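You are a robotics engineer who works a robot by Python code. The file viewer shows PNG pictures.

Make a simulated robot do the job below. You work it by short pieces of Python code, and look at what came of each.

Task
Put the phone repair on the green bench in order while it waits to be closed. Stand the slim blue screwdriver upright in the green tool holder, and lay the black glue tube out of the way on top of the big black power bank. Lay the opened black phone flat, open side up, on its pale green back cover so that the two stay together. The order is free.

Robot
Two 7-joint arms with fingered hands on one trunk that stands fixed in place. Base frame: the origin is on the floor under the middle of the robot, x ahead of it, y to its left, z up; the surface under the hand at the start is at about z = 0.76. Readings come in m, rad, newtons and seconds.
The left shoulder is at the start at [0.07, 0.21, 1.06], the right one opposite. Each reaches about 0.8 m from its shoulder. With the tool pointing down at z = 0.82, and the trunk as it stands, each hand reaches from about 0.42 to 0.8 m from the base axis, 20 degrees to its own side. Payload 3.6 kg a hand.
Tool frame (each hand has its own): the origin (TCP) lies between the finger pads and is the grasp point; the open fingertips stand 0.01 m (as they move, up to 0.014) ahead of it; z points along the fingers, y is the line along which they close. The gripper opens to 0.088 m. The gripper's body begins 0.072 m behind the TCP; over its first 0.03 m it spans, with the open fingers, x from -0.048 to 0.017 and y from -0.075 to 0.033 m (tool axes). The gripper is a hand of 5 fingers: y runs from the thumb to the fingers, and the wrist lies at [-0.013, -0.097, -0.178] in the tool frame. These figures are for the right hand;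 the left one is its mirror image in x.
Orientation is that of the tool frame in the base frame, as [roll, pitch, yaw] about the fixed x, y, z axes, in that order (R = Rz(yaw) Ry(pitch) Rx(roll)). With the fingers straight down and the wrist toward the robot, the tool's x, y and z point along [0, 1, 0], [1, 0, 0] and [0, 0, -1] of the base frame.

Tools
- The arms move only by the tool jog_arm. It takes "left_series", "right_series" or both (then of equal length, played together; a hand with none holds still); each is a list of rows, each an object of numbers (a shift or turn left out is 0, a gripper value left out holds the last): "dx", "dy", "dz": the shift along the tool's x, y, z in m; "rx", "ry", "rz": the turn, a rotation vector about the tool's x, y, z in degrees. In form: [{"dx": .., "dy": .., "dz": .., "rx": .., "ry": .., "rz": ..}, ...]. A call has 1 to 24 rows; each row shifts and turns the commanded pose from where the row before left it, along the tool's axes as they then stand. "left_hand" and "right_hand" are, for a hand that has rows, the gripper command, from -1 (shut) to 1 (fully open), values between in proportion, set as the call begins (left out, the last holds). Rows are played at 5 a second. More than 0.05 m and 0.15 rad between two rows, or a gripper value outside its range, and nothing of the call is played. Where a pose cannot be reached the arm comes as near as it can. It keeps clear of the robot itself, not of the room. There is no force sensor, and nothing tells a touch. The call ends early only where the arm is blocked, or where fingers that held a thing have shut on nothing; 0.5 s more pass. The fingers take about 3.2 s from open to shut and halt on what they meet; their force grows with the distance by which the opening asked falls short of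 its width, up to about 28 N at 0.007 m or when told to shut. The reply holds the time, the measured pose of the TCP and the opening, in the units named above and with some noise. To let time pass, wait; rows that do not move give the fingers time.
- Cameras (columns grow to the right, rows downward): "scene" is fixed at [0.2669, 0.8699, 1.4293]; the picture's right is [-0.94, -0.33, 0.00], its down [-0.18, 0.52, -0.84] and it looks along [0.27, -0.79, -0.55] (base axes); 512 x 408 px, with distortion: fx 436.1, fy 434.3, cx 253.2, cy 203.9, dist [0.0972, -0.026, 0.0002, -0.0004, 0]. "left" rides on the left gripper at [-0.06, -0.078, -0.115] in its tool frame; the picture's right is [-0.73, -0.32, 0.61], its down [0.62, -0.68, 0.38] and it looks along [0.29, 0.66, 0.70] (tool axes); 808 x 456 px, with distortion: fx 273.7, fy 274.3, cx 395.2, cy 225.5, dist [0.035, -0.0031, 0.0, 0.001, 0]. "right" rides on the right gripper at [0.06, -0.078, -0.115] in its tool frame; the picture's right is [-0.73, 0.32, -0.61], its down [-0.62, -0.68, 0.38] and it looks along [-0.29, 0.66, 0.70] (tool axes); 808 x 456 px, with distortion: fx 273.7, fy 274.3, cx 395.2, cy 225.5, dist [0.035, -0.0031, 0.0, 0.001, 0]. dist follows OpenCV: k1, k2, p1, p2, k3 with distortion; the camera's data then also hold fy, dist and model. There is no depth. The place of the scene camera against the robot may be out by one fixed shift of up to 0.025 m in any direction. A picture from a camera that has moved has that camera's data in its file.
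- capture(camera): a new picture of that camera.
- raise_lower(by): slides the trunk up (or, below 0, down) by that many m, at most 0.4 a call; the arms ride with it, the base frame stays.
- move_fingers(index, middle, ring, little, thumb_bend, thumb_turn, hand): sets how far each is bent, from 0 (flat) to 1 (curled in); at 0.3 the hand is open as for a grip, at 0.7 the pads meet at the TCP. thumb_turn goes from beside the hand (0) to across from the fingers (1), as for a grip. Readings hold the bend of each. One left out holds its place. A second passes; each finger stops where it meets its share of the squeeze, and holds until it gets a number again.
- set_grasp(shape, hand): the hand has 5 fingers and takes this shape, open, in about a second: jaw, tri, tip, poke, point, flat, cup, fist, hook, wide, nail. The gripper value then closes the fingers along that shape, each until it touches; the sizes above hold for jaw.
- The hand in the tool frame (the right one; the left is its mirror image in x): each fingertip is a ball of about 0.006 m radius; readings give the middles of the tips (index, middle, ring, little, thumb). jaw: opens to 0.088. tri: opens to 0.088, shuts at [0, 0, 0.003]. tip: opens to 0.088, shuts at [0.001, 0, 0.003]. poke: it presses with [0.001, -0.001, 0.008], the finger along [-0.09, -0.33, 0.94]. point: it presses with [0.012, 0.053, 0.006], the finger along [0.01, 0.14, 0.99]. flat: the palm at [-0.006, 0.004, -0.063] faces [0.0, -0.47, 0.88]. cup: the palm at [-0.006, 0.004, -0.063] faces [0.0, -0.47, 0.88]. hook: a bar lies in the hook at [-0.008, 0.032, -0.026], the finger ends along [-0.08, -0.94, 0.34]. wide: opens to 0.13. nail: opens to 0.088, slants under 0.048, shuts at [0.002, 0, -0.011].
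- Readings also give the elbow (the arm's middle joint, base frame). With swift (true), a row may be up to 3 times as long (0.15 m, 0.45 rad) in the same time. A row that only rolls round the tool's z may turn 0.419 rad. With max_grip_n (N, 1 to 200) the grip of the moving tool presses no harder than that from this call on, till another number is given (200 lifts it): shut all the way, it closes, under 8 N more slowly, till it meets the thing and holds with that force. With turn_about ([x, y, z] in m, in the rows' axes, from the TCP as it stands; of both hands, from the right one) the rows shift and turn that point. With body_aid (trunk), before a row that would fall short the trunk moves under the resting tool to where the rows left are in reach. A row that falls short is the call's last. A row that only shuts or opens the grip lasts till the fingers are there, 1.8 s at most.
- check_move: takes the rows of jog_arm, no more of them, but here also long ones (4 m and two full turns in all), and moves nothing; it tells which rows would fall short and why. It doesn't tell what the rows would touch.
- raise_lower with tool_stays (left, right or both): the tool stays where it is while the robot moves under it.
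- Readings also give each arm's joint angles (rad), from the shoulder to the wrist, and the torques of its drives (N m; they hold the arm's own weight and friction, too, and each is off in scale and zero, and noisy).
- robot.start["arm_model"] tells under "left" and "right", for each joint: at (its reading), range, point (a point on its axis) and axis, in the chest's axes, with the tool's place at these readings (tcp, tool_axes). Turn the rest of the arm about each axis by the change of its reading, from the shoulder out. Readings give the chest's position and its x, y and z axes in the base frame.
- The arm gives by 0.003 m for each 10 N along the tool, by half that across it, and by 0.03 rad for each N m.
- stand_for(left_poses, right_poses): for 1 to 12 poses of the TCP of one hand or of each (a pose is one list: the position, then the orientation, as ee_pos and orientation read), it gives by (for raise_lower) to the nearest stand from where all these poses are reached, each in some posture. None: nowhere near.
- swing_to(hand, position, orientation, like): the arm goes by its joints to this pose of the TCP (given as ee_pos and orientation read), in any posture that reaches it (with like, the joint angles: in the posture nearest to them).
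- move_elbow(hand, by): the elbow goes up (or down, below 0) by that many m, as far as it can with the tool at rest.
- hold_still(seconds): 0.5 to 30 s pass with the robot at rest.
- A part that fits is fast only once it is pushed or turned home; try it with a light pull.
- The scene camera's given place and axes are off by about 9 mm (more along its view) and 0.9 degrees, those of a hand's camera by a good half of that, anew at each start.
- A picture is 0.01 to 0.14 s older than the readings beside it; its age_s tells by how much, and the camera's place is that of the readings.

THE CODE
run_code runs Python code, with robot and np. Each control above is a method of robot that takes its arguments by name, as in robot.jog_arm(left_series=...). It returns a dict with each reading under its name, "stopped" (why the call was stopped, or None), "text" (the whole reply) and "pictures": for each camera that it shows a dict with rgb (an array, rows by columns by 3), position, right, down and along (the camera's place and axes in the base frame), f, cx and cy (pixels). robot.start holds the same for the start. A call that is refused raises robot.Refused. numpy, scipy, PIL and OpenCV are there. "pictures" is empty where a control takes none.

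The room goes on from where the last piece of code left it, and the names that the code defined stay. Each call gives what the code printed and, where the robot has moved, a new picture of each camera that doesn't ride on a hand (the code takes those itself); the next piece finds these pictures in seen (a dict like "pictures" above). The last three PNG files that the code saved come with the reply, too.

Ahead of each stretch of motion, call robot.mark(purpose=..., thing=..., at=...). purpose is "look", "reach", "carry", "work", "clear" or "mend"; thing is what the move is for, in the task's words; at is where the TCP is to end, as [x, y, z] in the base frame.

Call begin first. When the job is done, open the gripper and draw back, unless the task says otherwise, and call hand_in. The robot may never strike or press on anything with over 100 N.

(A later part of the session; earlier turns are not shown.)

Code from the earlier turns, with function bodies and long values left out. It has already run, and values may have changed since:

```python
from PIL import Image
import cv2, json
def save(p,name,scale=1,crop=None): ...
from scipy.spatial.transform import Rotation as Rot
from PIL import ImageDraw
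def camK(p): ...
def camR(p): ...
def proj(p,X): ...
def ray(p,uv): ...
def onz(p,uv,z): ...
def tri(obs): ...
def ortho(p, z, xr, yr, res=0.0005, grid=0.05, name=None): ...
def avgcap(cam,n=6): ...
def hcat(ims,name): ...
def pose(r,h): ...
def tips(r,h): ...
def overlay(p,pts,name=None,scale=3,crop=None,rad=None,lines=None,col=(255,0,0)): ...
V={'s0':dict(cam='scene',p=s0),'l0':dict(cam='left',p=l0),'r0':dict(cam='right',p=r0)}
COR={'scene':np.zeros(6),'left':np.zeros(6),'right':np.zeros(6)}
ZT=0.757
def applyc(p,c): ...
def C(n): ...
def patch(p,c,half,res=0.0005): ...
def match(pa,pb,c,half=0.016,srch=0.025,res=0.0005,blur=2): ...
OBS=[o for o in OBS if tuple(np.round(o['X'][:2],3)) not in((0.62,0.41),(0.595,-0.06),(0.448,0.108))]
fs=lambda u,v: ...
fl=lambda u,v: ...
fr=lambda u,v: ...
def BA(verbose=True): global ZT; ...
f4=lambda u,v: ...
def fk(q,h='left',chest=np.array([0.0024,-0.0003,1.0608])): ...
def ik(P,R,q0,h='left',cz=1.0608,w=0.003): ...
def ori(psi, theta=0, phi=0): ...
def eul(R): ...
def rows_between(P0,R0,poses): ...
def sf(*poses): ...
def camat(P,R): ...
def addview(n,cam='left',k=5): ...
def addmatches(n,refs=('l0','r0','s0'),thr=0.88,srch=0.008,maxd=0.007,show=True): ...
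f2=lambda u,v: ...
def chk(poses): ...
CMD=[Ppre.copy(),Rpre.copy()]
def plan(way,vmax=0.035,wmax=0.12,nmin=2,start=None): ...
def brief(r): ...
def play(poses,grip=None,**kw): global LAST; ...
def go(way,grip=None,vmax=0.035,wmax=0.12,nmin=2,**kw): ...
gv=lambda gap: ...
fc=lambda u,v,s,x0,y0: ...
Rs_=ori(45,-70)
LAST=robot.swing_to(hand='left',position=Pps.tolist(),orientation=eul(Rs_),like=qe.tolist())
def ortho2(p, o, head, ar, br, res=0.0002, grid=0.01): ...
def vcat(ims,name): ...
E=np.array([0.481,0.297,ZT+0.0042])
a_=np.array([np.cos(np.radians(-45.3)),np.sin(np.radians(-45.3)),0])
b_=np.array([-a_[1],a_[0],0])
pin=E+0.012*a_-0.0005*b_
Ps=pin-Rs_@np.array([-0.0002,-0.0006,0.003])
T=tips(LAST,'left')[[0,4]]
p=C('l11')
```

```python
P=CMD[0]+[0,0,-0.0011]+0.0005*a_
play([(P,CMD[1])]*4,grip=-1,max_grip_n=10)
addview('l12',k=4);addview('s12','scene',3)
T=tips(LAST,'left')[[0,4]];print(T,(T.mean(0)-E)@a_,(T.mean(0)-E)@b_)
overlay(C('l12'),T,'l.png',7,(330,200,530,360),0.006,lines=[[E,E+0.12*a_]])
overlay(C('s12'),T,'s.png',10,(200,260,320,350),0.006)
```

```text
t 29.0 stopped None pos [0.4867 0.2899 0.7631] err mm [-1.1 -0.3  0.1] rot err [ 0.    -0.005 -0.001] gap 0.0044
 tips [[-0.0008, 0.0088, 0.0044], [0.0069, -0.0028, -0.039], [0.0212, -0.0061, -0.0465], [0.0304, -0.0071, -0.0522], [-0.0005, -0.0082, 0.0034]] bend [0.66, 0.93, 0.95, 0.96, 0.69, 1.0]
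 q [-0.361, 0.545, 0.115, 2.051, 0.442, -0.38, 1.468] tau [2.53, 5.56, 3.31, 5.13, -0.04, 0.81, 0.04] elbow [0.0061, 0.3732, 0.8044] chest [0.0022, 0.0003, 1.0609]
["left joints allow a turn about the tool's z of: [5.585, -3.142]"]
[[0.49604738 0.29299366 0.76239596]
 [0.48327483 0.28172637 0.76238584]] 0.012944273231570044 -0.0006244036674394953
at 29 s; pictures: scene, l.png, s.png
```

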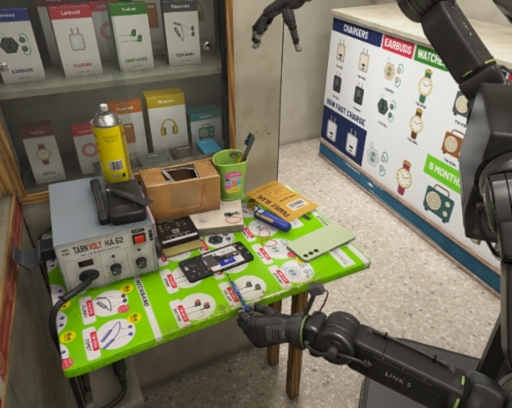

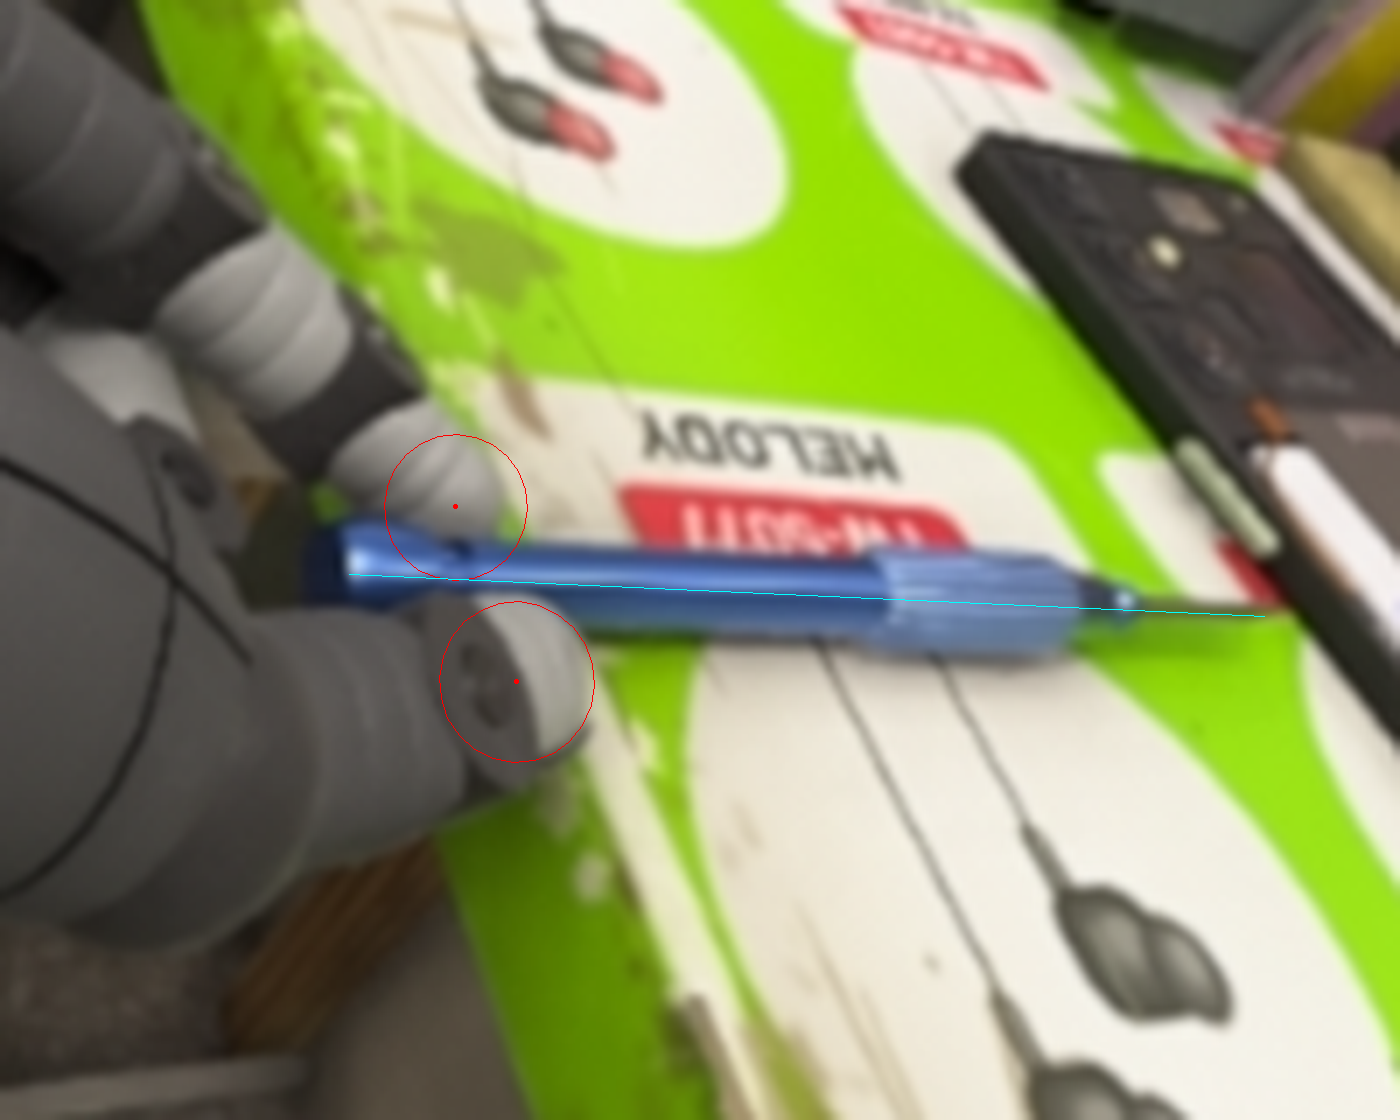

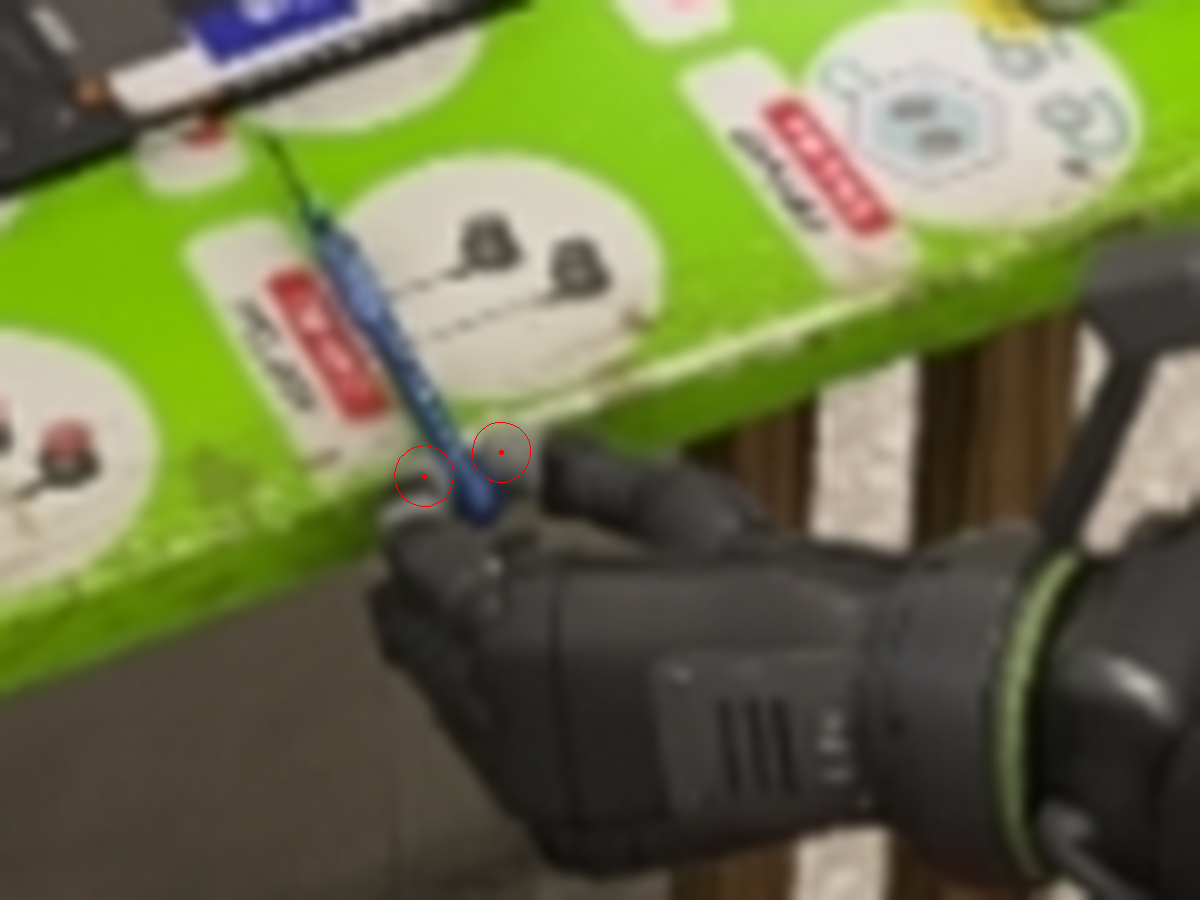

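```python
Pg,Rg=pose(LAST,'left')
sdE=Rg.T@(E+[0,0,-0.0010]-0.001*a_-Pg); sdT=Rg.T@(E+0.12*a_+[0,0,0.001]-Pg);print(sdE,sdT)
robot.mark(purpose='carry',thing='slim blue screwdriver',at=[0.672,-0.07,0.90])
P=CMD[0].copy()
go([(P+[0,0,0.04],CMD[1])],vmax=0.012)
addview('l13',k=3);addview('s13','scene',3)
def sdline():
    P,R=pose(LAST,'left');return [P+R@sdE,P+R@sdT]
T=tips(LAST,'left')[[0,4]]
overlay(C('l13'),T,'l.png',7,(330,200,530,360),0.006,lines=[sdline()])
overlay(C('s13'),T,'s.png',10,(200,250,320,340),0.006,lines=[sdline()])
```

```text
[ 0.00449137  0.00097772 -0.00906661] [-0.03840171  0.00050787  0.10409241]
t 30.7 stopped None pos [0.4866 0.2895 0.8029] err mm [-1.2 -0.7 -0.1] rot err [-0.001 -0.001 -0.002] gap 0.005
 tips [[-0.0014, 0.0063, 0.0034], [0.0068, -0.0016, -0.0491], [0.0211, -0.005, -0.0542], [0.0315, -0.005, -0.0597], [0.0004, -0.0061, 0.0021]] bend [0.69, 1.0, 1.0, 1.0, 0.69, 1.0]
 q [-0.353, 0.565, 0.171, 2.159, 0.463, -0.51, 1.499] tau [3.36, 5.84, 3.5, 5.15, -0.08, 0.79, 0.06] elbow [0.0089, 0.3793, 0.8088] chest [0.0023, 0.0003, 1.0609]
["left joints allow a turn about the tool's z of: [5.76, -3.142]"]
at 31 s; pictures: scene, l.png, s.png
```

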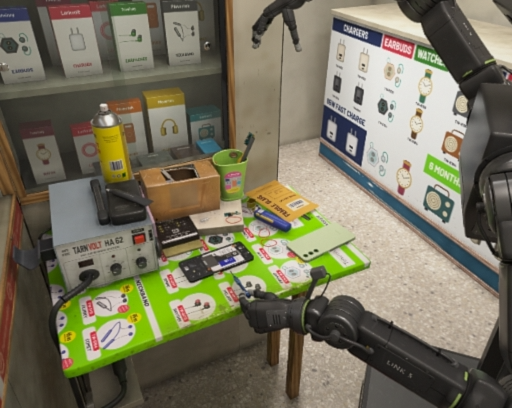

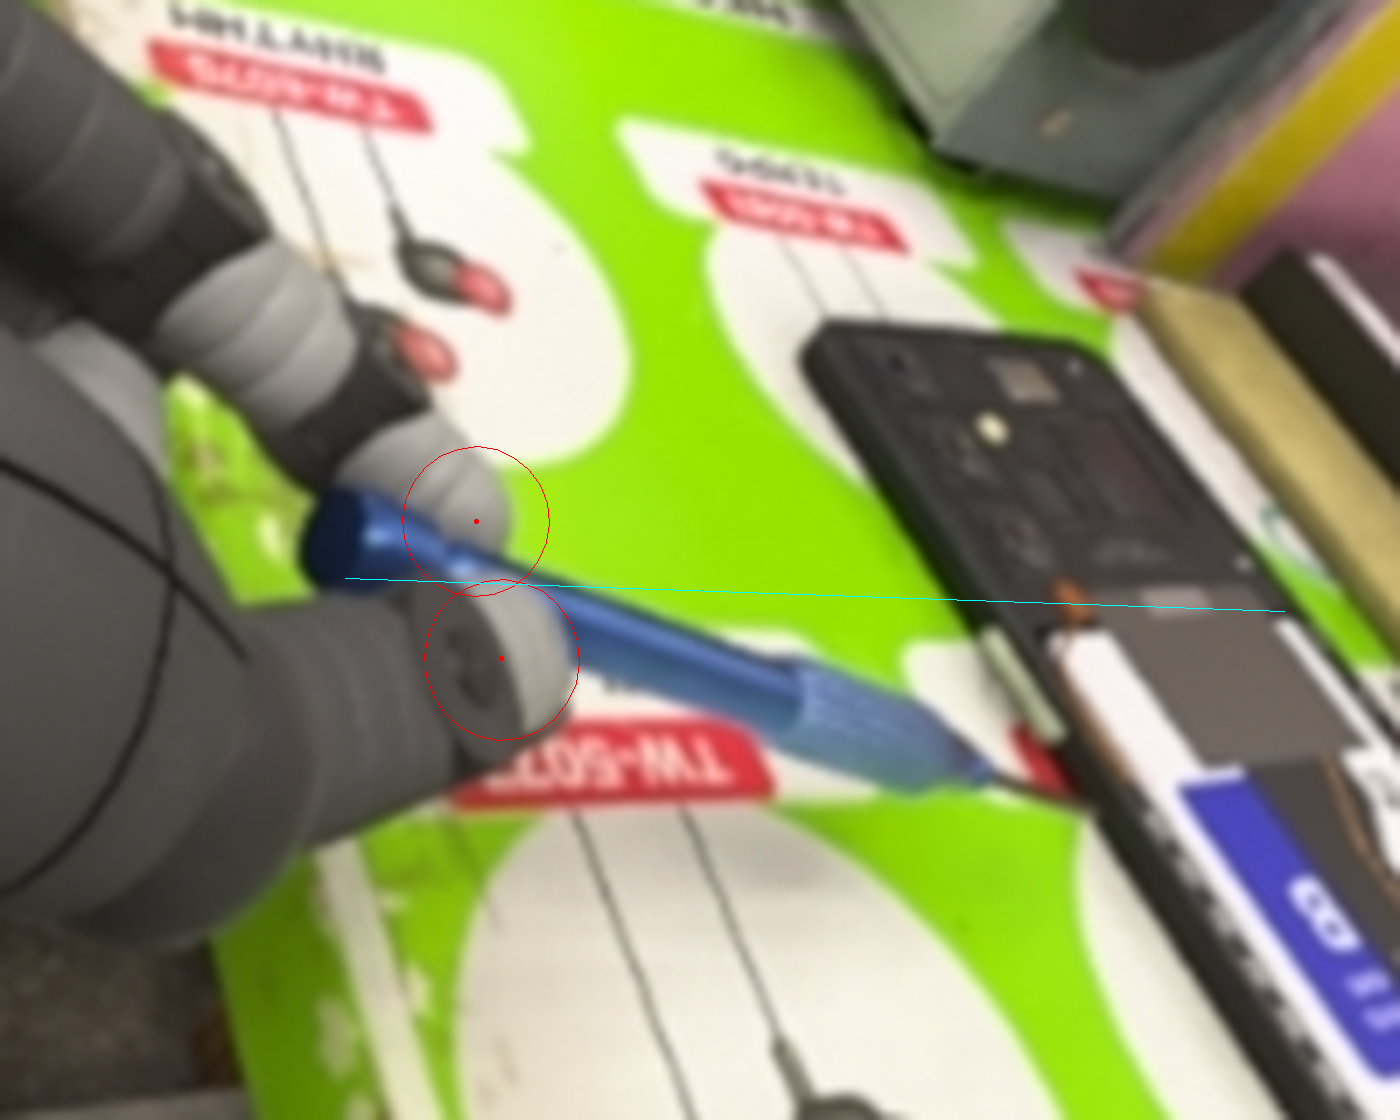

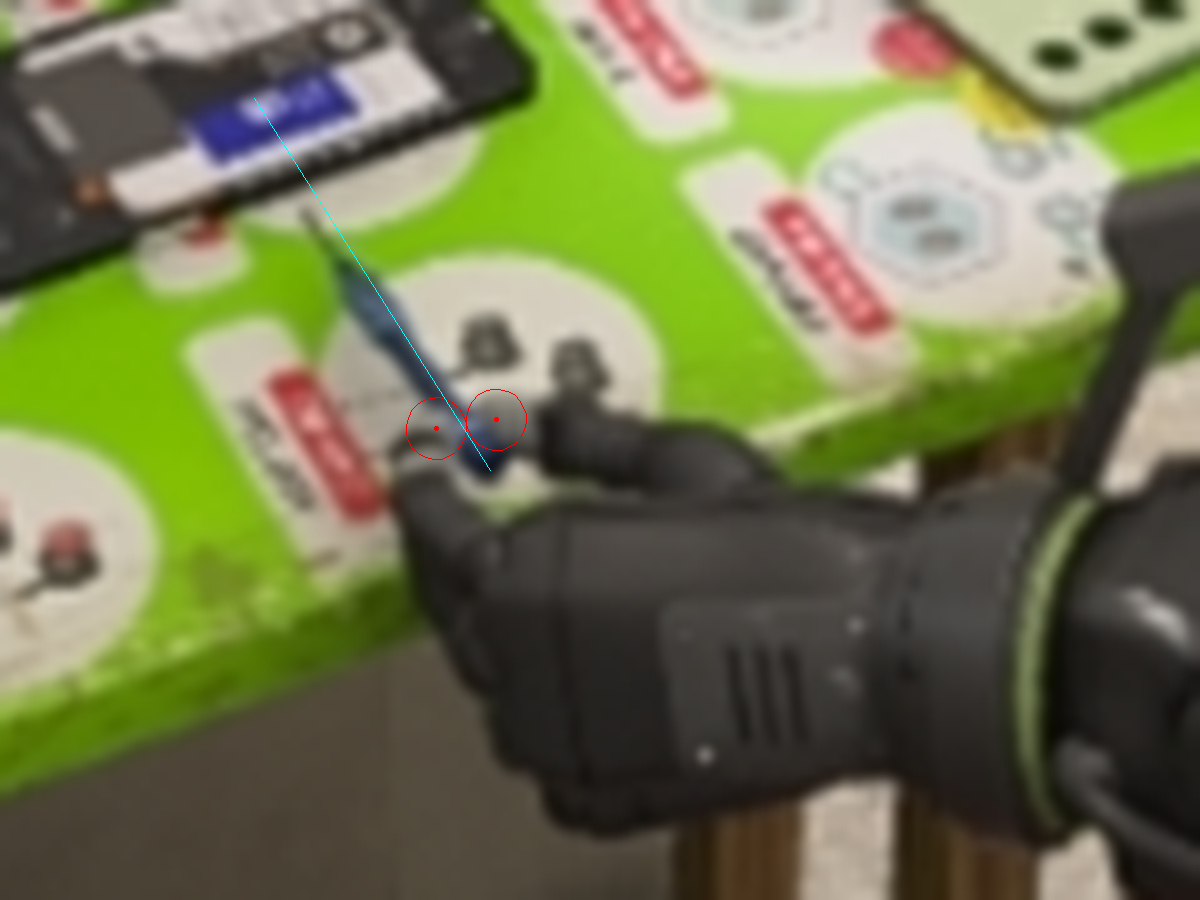

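```python
P,R=pose(LAST,'left')
X,e=tri([(C('l13'),fc(1087,804,7,330,200)),(C('s13'),fc(301,209,10,200,250))]);print(X,e,R.T@(X-P))
X2,e=tri([(C('l13'),fc(992,775,7,330,200)),(C('s13'),fc(337,258,10,200,250))]);print(X2,e,R.T@(X2-P))
X3,e=tri([(C('l13'),fc(333,537,7,330,200)),(C('s13'),fc(487,458,10,200,250))]);print(X3,e,R.T@(X3-P))
d=R.T@(X-X3);print(np.degrees(np.arctan2(d[0],d[2])),np.degrees(np.arctan2(d[1],d[2])),np.linalg.norm(d))
addview('l13b',k=2)
overlay(C('l13b'),None,'l.png',7,(330,200,530,360),0.006,lines=[[X3,X]])
hcat([ortho(C(n),0.894,(0.60,0.73),(-0.135,-0.005),0.00025,0.01) for n in('s1','l9','r1')],'b.png')
```

```text
[0.55409338 0.21379976 0.77572548] [0.0009, 0.0009] [-0.0089666  -0.00564282  0.10446098]
[0.53927595 0.22972555 0.78087384] [0.0, 0.0] [-0.00639698 -0.00489365  0.08226799]
[0.47965859 0.29941483 0.80600146] [0.001, 0.001] [ 0.00114817  0.00208363 -0.01226566]
-4.952507121761656 -3.787037802127908 0.11741854131517523
at 31 s; pictures: l.png, b.png
```

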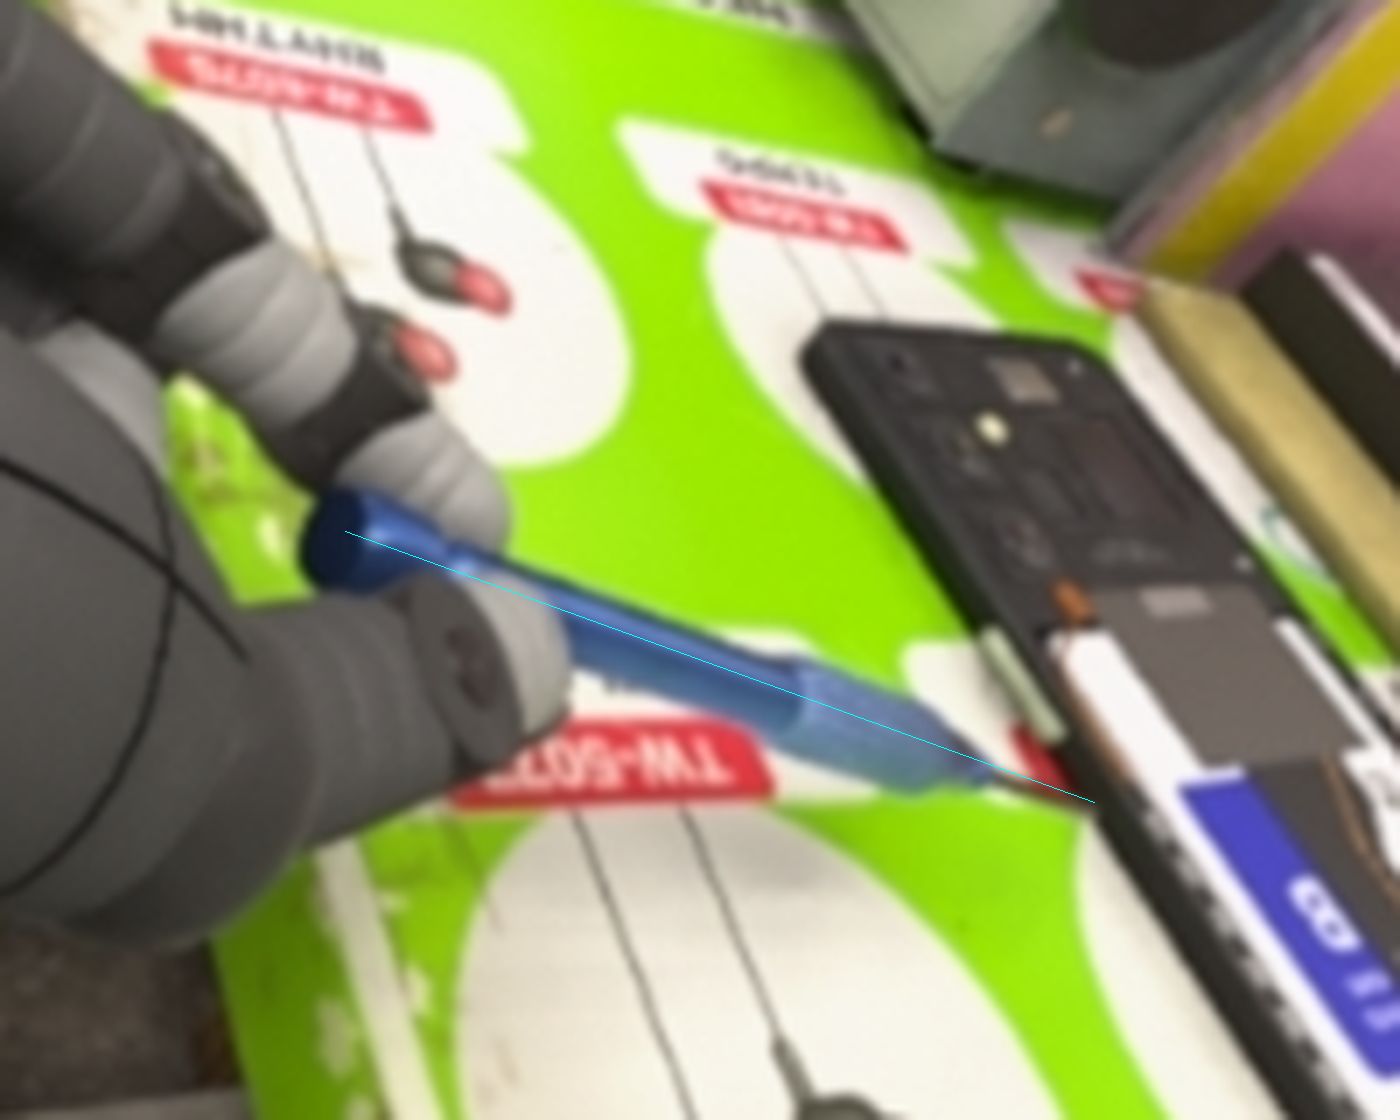

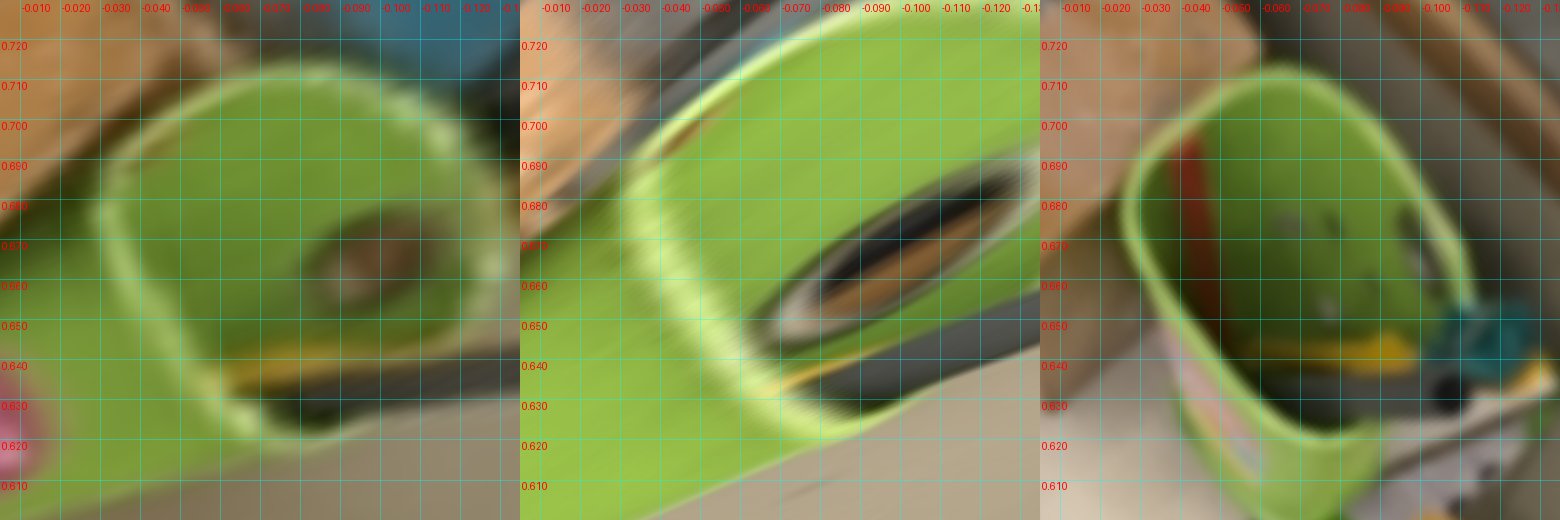

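```python
dsd=d/np.linalg.norm(d)
def upright(psi,dl,dw=np.array([0,0,-1.])):
    R=ori(psi);v=R@dl;ax=np.cross(v,dw);return Rot.from_rotvec(ax/np.linalg.norm(ax)*np.arcsin(np.linalg.norm(ax))).as_matrix()@R
for cz in(1.16,1.20,1.24):
    print('cz',cz)
    for psi in(-20,-35):
        for z in(1.04,0.89):
            q,e,er,pts=ik(np.array([0.675,-0.07,z]),upright(psi,dsd),np.array([1.2,0.1,-0.9,1.0,0.6,-1.1,0.2]),cz=cz);print(' ',psi,z,q.round(2),round(e,4),round(er,3),'elbow',pts[3].round(2),'wrist',pts[5].round(2))
    for P_,R_ in(((0.599,0.178,0.768),ori(-41)),((0.388,0.028,0.775),ori(-37))):
        q,e,er,pts=ik(np.array(P_),R_,np.array([0.6,0.4,-0.7,1.5,0.8,-1.,0.2]),cz=cz);print('  ph',q.round(2),round(e,4),round(er,3),'elbow',pts[3].round(2))
```

```text
cz 1.16
  -20 1.04 [ 1.37 -0.11 -0.9   0.93  0.57 -1.36  0.43] 0.0 0.0 elbow [0.37 0.15 1.12] wrist [ 0.57 -0.04  1.21]
  -20 0.89 [ 1.12 -0.1  -0.98  0.88  0.43 -1.1   0.48] 0.0 0.0 elbow [0.35 0.16 1.04] wrist [ 0.57 -0.04  1.06]
  -35 1.04 [ 1.36 -0.07 -0.86  0.93  0.74 -1.28  0.13] 0.0 0.0 elbow [0.37 0.17 1.11] wrist [ 0.58 -0.01  1.21]
  -35 0.89 [ 1.12 -0.06 -0.95  0.87  0.64 -1.01  0.13] 0.0 0.0 elbow [0.35 0.17 1.04] wrist [ 0.58 -0.01  1.06]
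  ph [ 0.67  0.54 -0.71  1.31  1.   -0.98 -0.36] 0.0 0.0 elbow [0.26 0.35 0.96]
  ph [ 0.27  0.5  -0.89  2.13  0.29 -1.27  0.41] 0.0 0.0 elbow [0.16 0.34 0.89]
cz 1.2
  -20 1.04 [ 1.29 -0.1  -0.92  0.96  0.53 -1.31  0.45] 0.0 0.0 elbow [0.37 0.16 1.13] wrist [ 0.57 -0.04  1.21]
  -20 0.89 [ 1.07 -0.13 -1.    0.79  0.4  -1.    0.48] 0.0 0.0 elbow [0.34 0.15 1.07] wrist [ 0.57 -0.04  1.06]
  -35 1.04 [ 1.28 -0.06 -0.89  0.95  0.71 -1.22  0.14] 0.0 0.0 elbow [0.37 0.17 1.13] wrist [ 0.58 -0.01  1.21]
  -35 0.89 [ 1.08 -0.09 -0.96  0.78  0.62 -0.91  0.1 ] 0.0 0.0 elbow [0.35 0.16 1.07] wrist [ 0.58 -0.01  1.06]
  ph [ 0.64  0.49 -0.72  1.19  1.01 -0.9  -0.44] 0.0001 0.0 elbow [0.26 0.34 0.99]
  ph [ 0.21  0.48 -0.89  2.03  0.24 -1.14  0.38] 0.0 0.0 elbow [0.15 0.33 0.93]
cz 1.24
  -20 1.04 [ 1.22 -0.09 -0.95  0.95  0.49 -1.24  0.46] 0.0 0.0 elbow [0.36 0.16 1.15] wrist [ 0.57 -0.04  1.21]
  -20 0.89 [ 1.04 -0.17 -1.01  0.65  0.38 -0.87  0.47] 0.0001 0.0 elbow [0.34 0.14 1.1 ] wrist [ 0.57 -0.04  1.06]
  -35 1.04 [ 1.22 -0.05 -0.92  0.95  0.68 -1.15  0.14] 0.0 0.0 elbow [0.36 0.17 1.15] wrist [ 0.58 -0.01  1.21]
  -35 0.89 [ 1.05 -0.13 -0.97  0.64  0.62 -0.79  0.05] 0.0001 0.0 elbow [0.34 0.15 1.1 ] wrist [ 0.58 -0.01  1.06]
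  ph [ 0.63  0.43 -0.72  1.04  1.04 -0.81 -0.56] 0.0001 0.001 elbow [0.26 0.32 1.02]
  ph [ 0.16  0.45 -0.89  1.91  0.21 -1.02  0.34] 0.0 0.0 elbow [0.14 0.33 0.96]
at 31 s; pictures: none, as the robot has not moved
```

```python
LAST=robot.raise_lower(by=0.15)
CMD[0]=CMD[0]+[0,0,0.15];brief(LAST)
addview('l14',k=3);addview('s14','scene',3)
P,R=pose(V['l13']['r'],'left');sdE=R.T@(X3-P);sdT=R.T@(X-P)
overlay(C('l14'),None,'l.png',2,None,0.006,lines=[sdline()])
Rh=upright(-33,dsd)
rv=Rot.from_matrix(CMD[1].T@Rh).as_rotvec();print(np.degrees(np.linalg.norm(rv)))
way=[((0.56,0.17,1.02),CMD[1]@Rot.from_rotvec(rv*0.55).as_matrix()),((0.672,-0.068,1.04),Rh)]
pl=plan(way,0.03,0.11);print(len(pl));print(chk(pl))
for P,R in pl[::2]: print(P.round(3),'tip',(P+R@sdT).round(3))
```

```text
t 33.0 stopped None pos [0.4884 0.2909 0.9525] err mm [ 0.6  0.7 -0.5] rot err [ 0.001  0.    -0.002] gap 0.005
 tips [[-0.0014, 0.0063, 0.0034], [0.0068, -0.0016, -0.0491], [0.021, -0.0037, -0.0549], [0.0315, -0.005, -0.0597], [-0.0015, -0.0058, 0.0019]] bend [0.69, 1.0, 1.0, 1.0, 0.69, 1.0]
 q [-0.353, 0.572, 0.166, 2.154, 0.456, -0.503, 1.511] tau [3.4, 5.84, 3.61, 5.41, -0.08, 0.72, 0.05] elbow [0.0098, 0.3789, 0.9621] chest [0.003, 0.001, 1.2111]
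102.14620214515749
21
every row is in reach
[0.489 0.288 0.956] tip [0.555 0.212 0.926]
[0.499 0.276 0.97 ] tip [0.556 0.198 0.93 ]
[0.512 0.256 0.986] tip [0.558 0.178 0.933]
[0.527 0.229 1.001] tip [0.563 0.156 0.935]
[0.546 0.196 1.013] tip [0.572 0.131 0.936]
[0.568 0.156 1.023] tip [0.585 0.102 0.934]
[0.592 0.106 1.03 ] tip [0.603 0.065 0.934]
[0.617 0.055 1.035] tip [0.623 0.027 0.934]
[0.64  0.003 1.038] tip [ 0.643 -0.013  0.935]
[ 0.662 -0.046  1.04 ] tip [ 0.664 -0.051  0.935]
[ 0.672 -0.068  1.04 ] tip [ 0.673 -0.069  0.935]
at 33 s; pictures: scene, l.png
```

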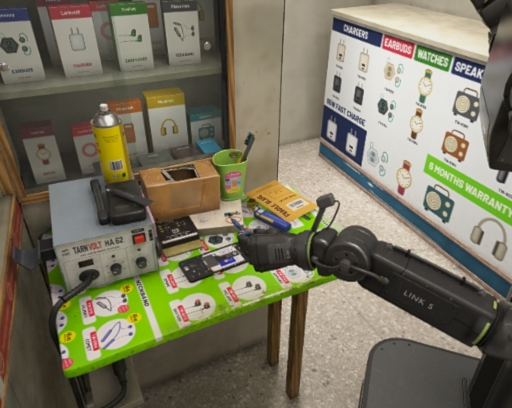

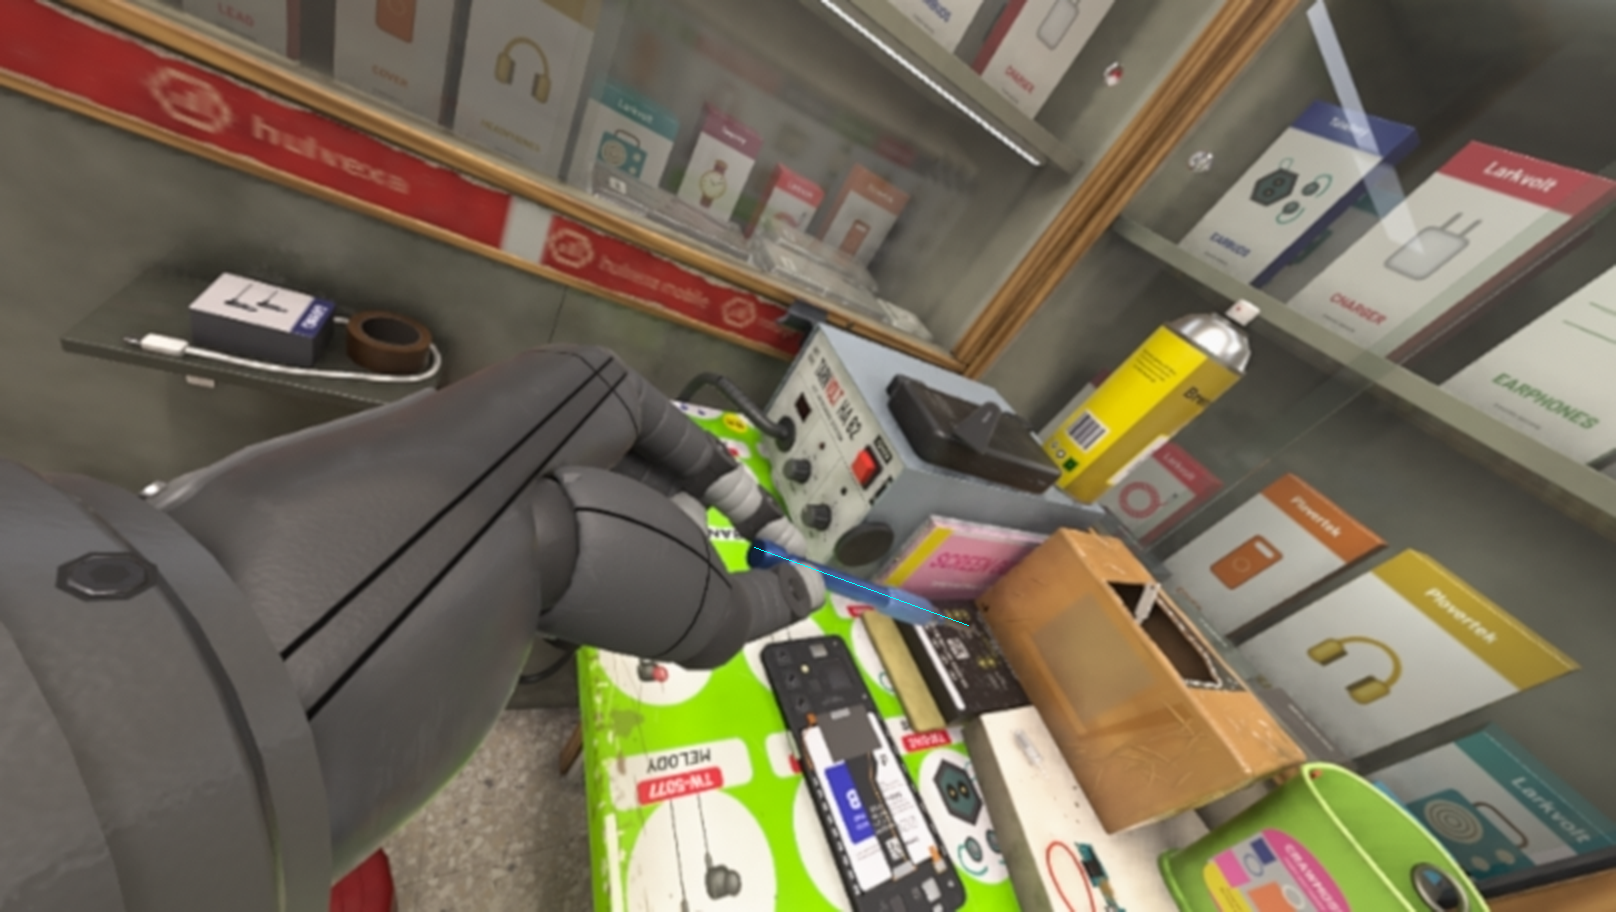

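```python
play(pl)
addview('l15',k=6);addview('s15','scene',5);addview('r15','right',6)
overlay(C('l15'),None,'l.png',2,None,0.006,lines=[sdline()])
overlay(C('r15'),None,'r.png',2,None,0.006,lines=[sdline()])
overlay(C('s15'),None,'s.png',7,(150,70,330,220),0.006,lines=[sdline()])
```

```text
t 37.8 stopped None pos [ 0.6724 -0.0706  1.0407] err mm [ 0.4 -2.6  0.7] rot err [0.    0.001 0.003] gap 0.005
 tips [[-0.0014, 0.0063, 0.0034], [0.0068, -0.0016, -0.0491], [0.021, -0.0037, -0.0549], [0.0315, -0.005, -0.0597], [-0.0015, -0.0058, 0.0019]] bend [0.69, 1.0, 1.0, 1.0, 0.69, 1.0]
 q [1.34, 0.014, -1.091, 1.005, 0.822, -1.162, 0.293] tau [15.47, -1.02, 4.0, 2.99, -0.24, 0.56, 0.06] elbow [0.3744, 0.1901, 1.1491] chest [0.0041, -0.0012, 1.2097]
["left joints allow a turn about the tool's z of: [0.698, -1.222]"]
at 38 s; pictures: scene, l.png, r.png, s.png
```

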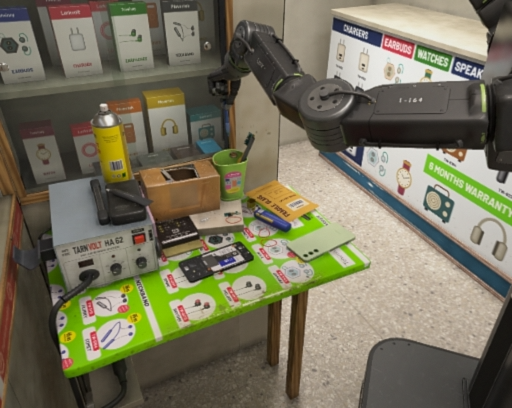

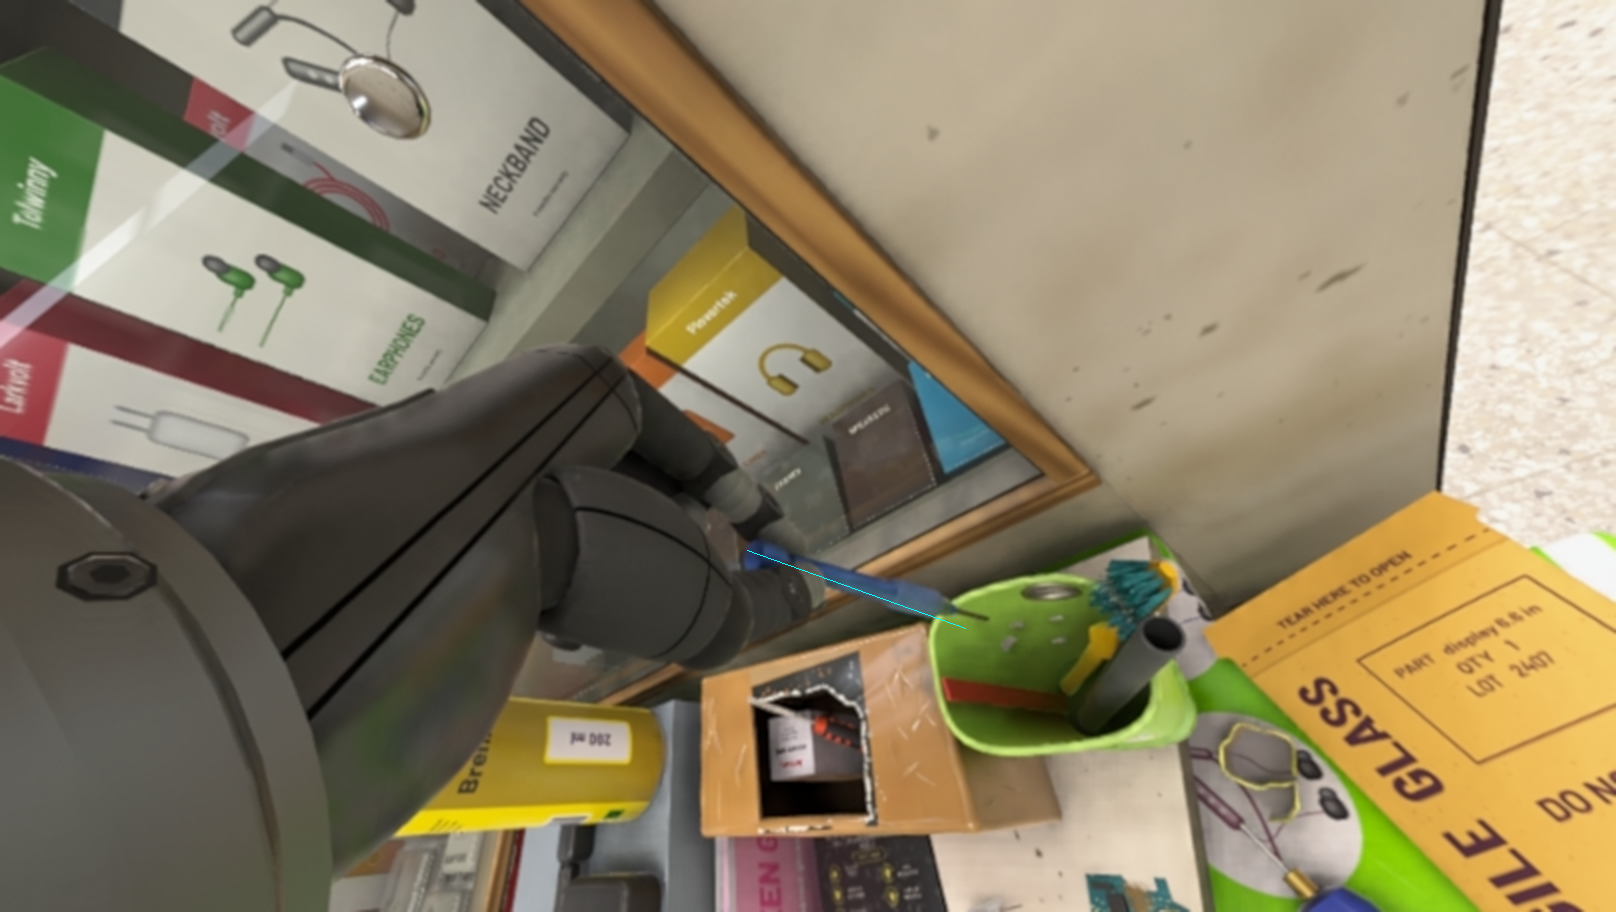

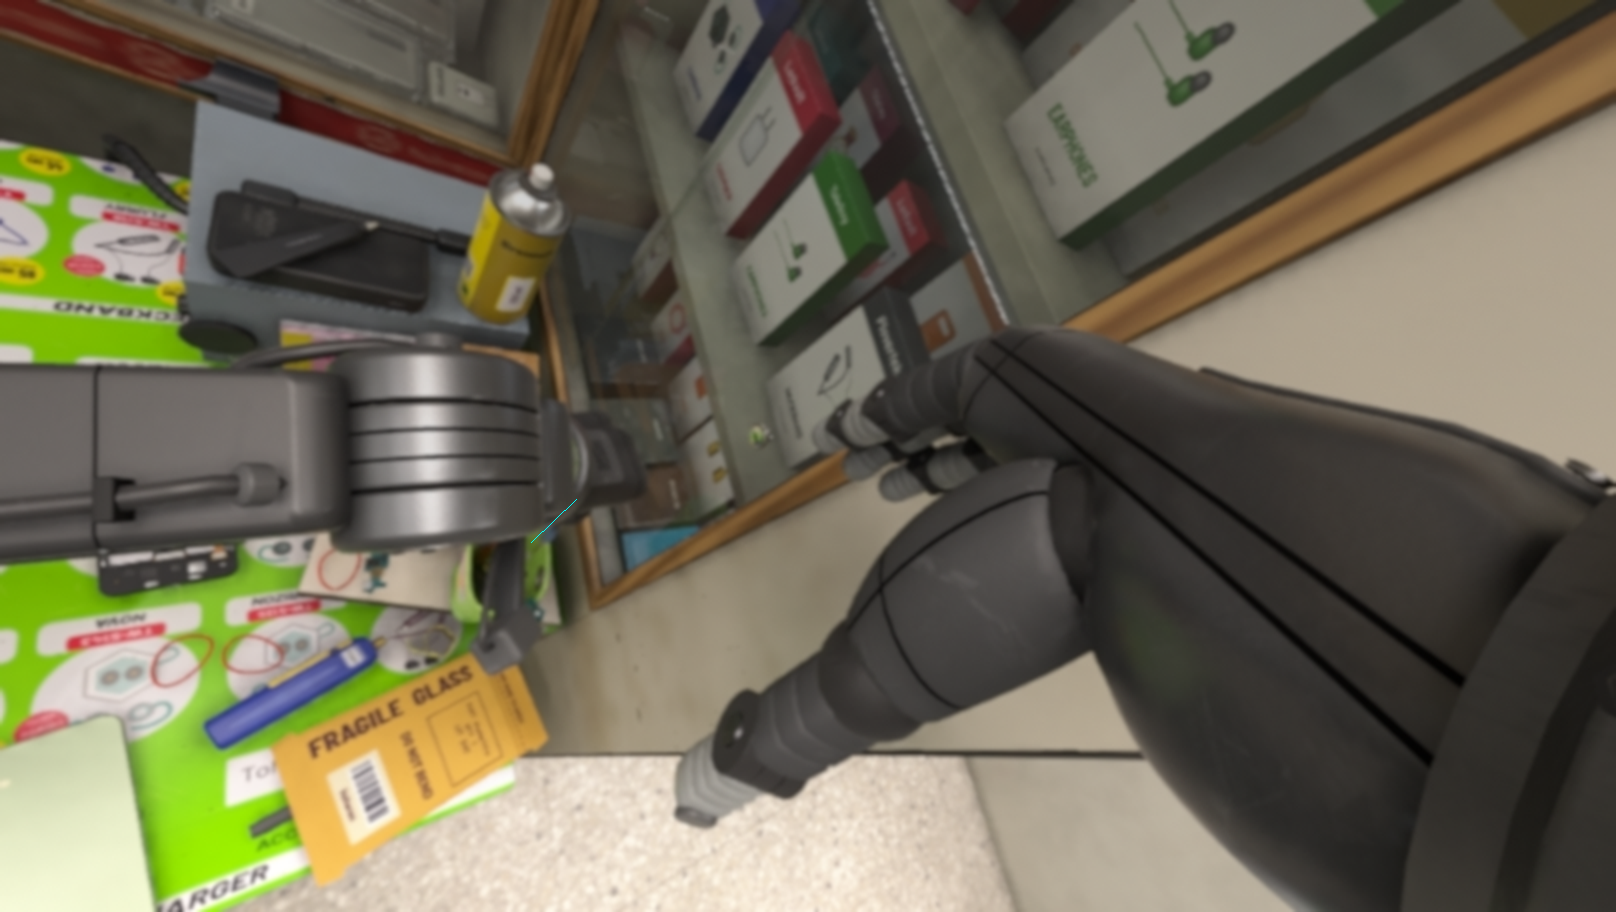

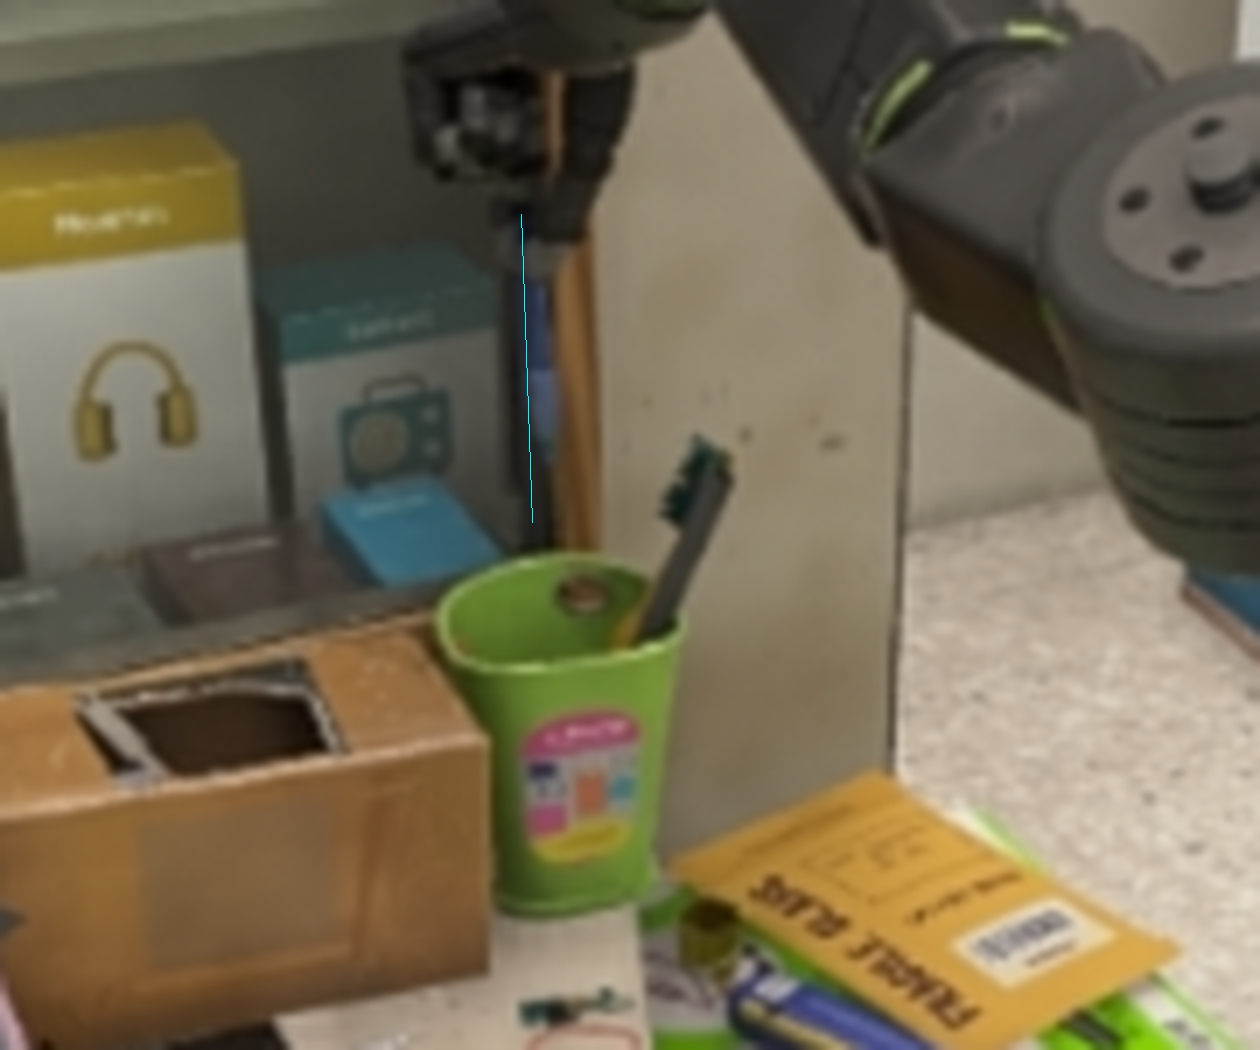

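```python
for o in OBS:
    if o.get('name')=='boxFR': o['obs']['l15']=f2(976,831)
    if o.get('name')=='boxFRb': o['obs']['l15']=f2(1060,818)
    if o.get('name')=='boxFL': o['obs']['l15']=f2(702,835)
    if o.get('name')=='boxBR': o['obs']['l15']=f2(924,626)
BA()
def gam(im,g=0.65): return Image.fromarray((255*(np.asarray(im)/255.)**g).astype(np.uint8))
gam(overlay(C('l15'),None,None,10,(450,270,610,390))).save('a.png')
gam(overlay(C('l15'),None,None,10,(360,250,510,330))).save('b.png')
gam(overlay(C('s15'),None,None,12,(205,95,260,205)),0.5).save('c.png')
print(C('l15')['position'],C('r1')['position'])
```

```text
scene [-8.1  2.5 -7.8 -3.6  3.1 -2.6] +- [3.  2.6 1.4 2.5 2.8 1.5]
left [ 1.5 -3.9 -2.7 -3.   6.7 -2.3] +- [0.4 0.4 0.8 1.  1.1 1.2]
right [ -0.9   0.6   5.6  10.3  -4.  -10.1] +- [1.5 1.5 1.9 2.7 3.6 2.4]
ZT 0.759 +- 0.0005 pt sd [0.0007 0.0005]
l0 35 rms 0.4 [-0.4 -0.1 -0.   1.  -1.6 -0.1]
l1 14 rms 0.16 [ 0.2 -0.   0.2  0.1  0.6  0.3]
l10 14 rms 0.08 [ 0.4  0.  -0.1  0.1  0.5 -1.3]
l11 12 rms 0.11 [-0.1  0.2  0.1 -1.3 -0.2 -0.1]
l15 4 rms 0.47 [ 0.2 -0.  -0.1 -0.1  0.6 -0.5]
l2 5 rms 0.1 [-0.2  0.1 -0.  -0.5  0.3 -0.2]
l5 7 rms 0.08 [ 0.   0.   0.1 -0.3 -0.   0.2]
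l6 3 rms 0.19 [ 0.2 -0.2 -0.1  0.2  0.1 -0.1]
l9 11 rms 0.32 [-0.3  0.  -0.1  0.8 -0.   1.6]
r0 17 rms 0.36 [-0.   0.   0.1  0.6 -0.2 -0.6]
s0 34 rms 0.55 [0.]
[ 0.5602662  -0.08659669  1.144988  ] [ 0.48383502 -0.04872144  1.29039399]
at 38 s; pictures: a.png, b.png, c.png
```

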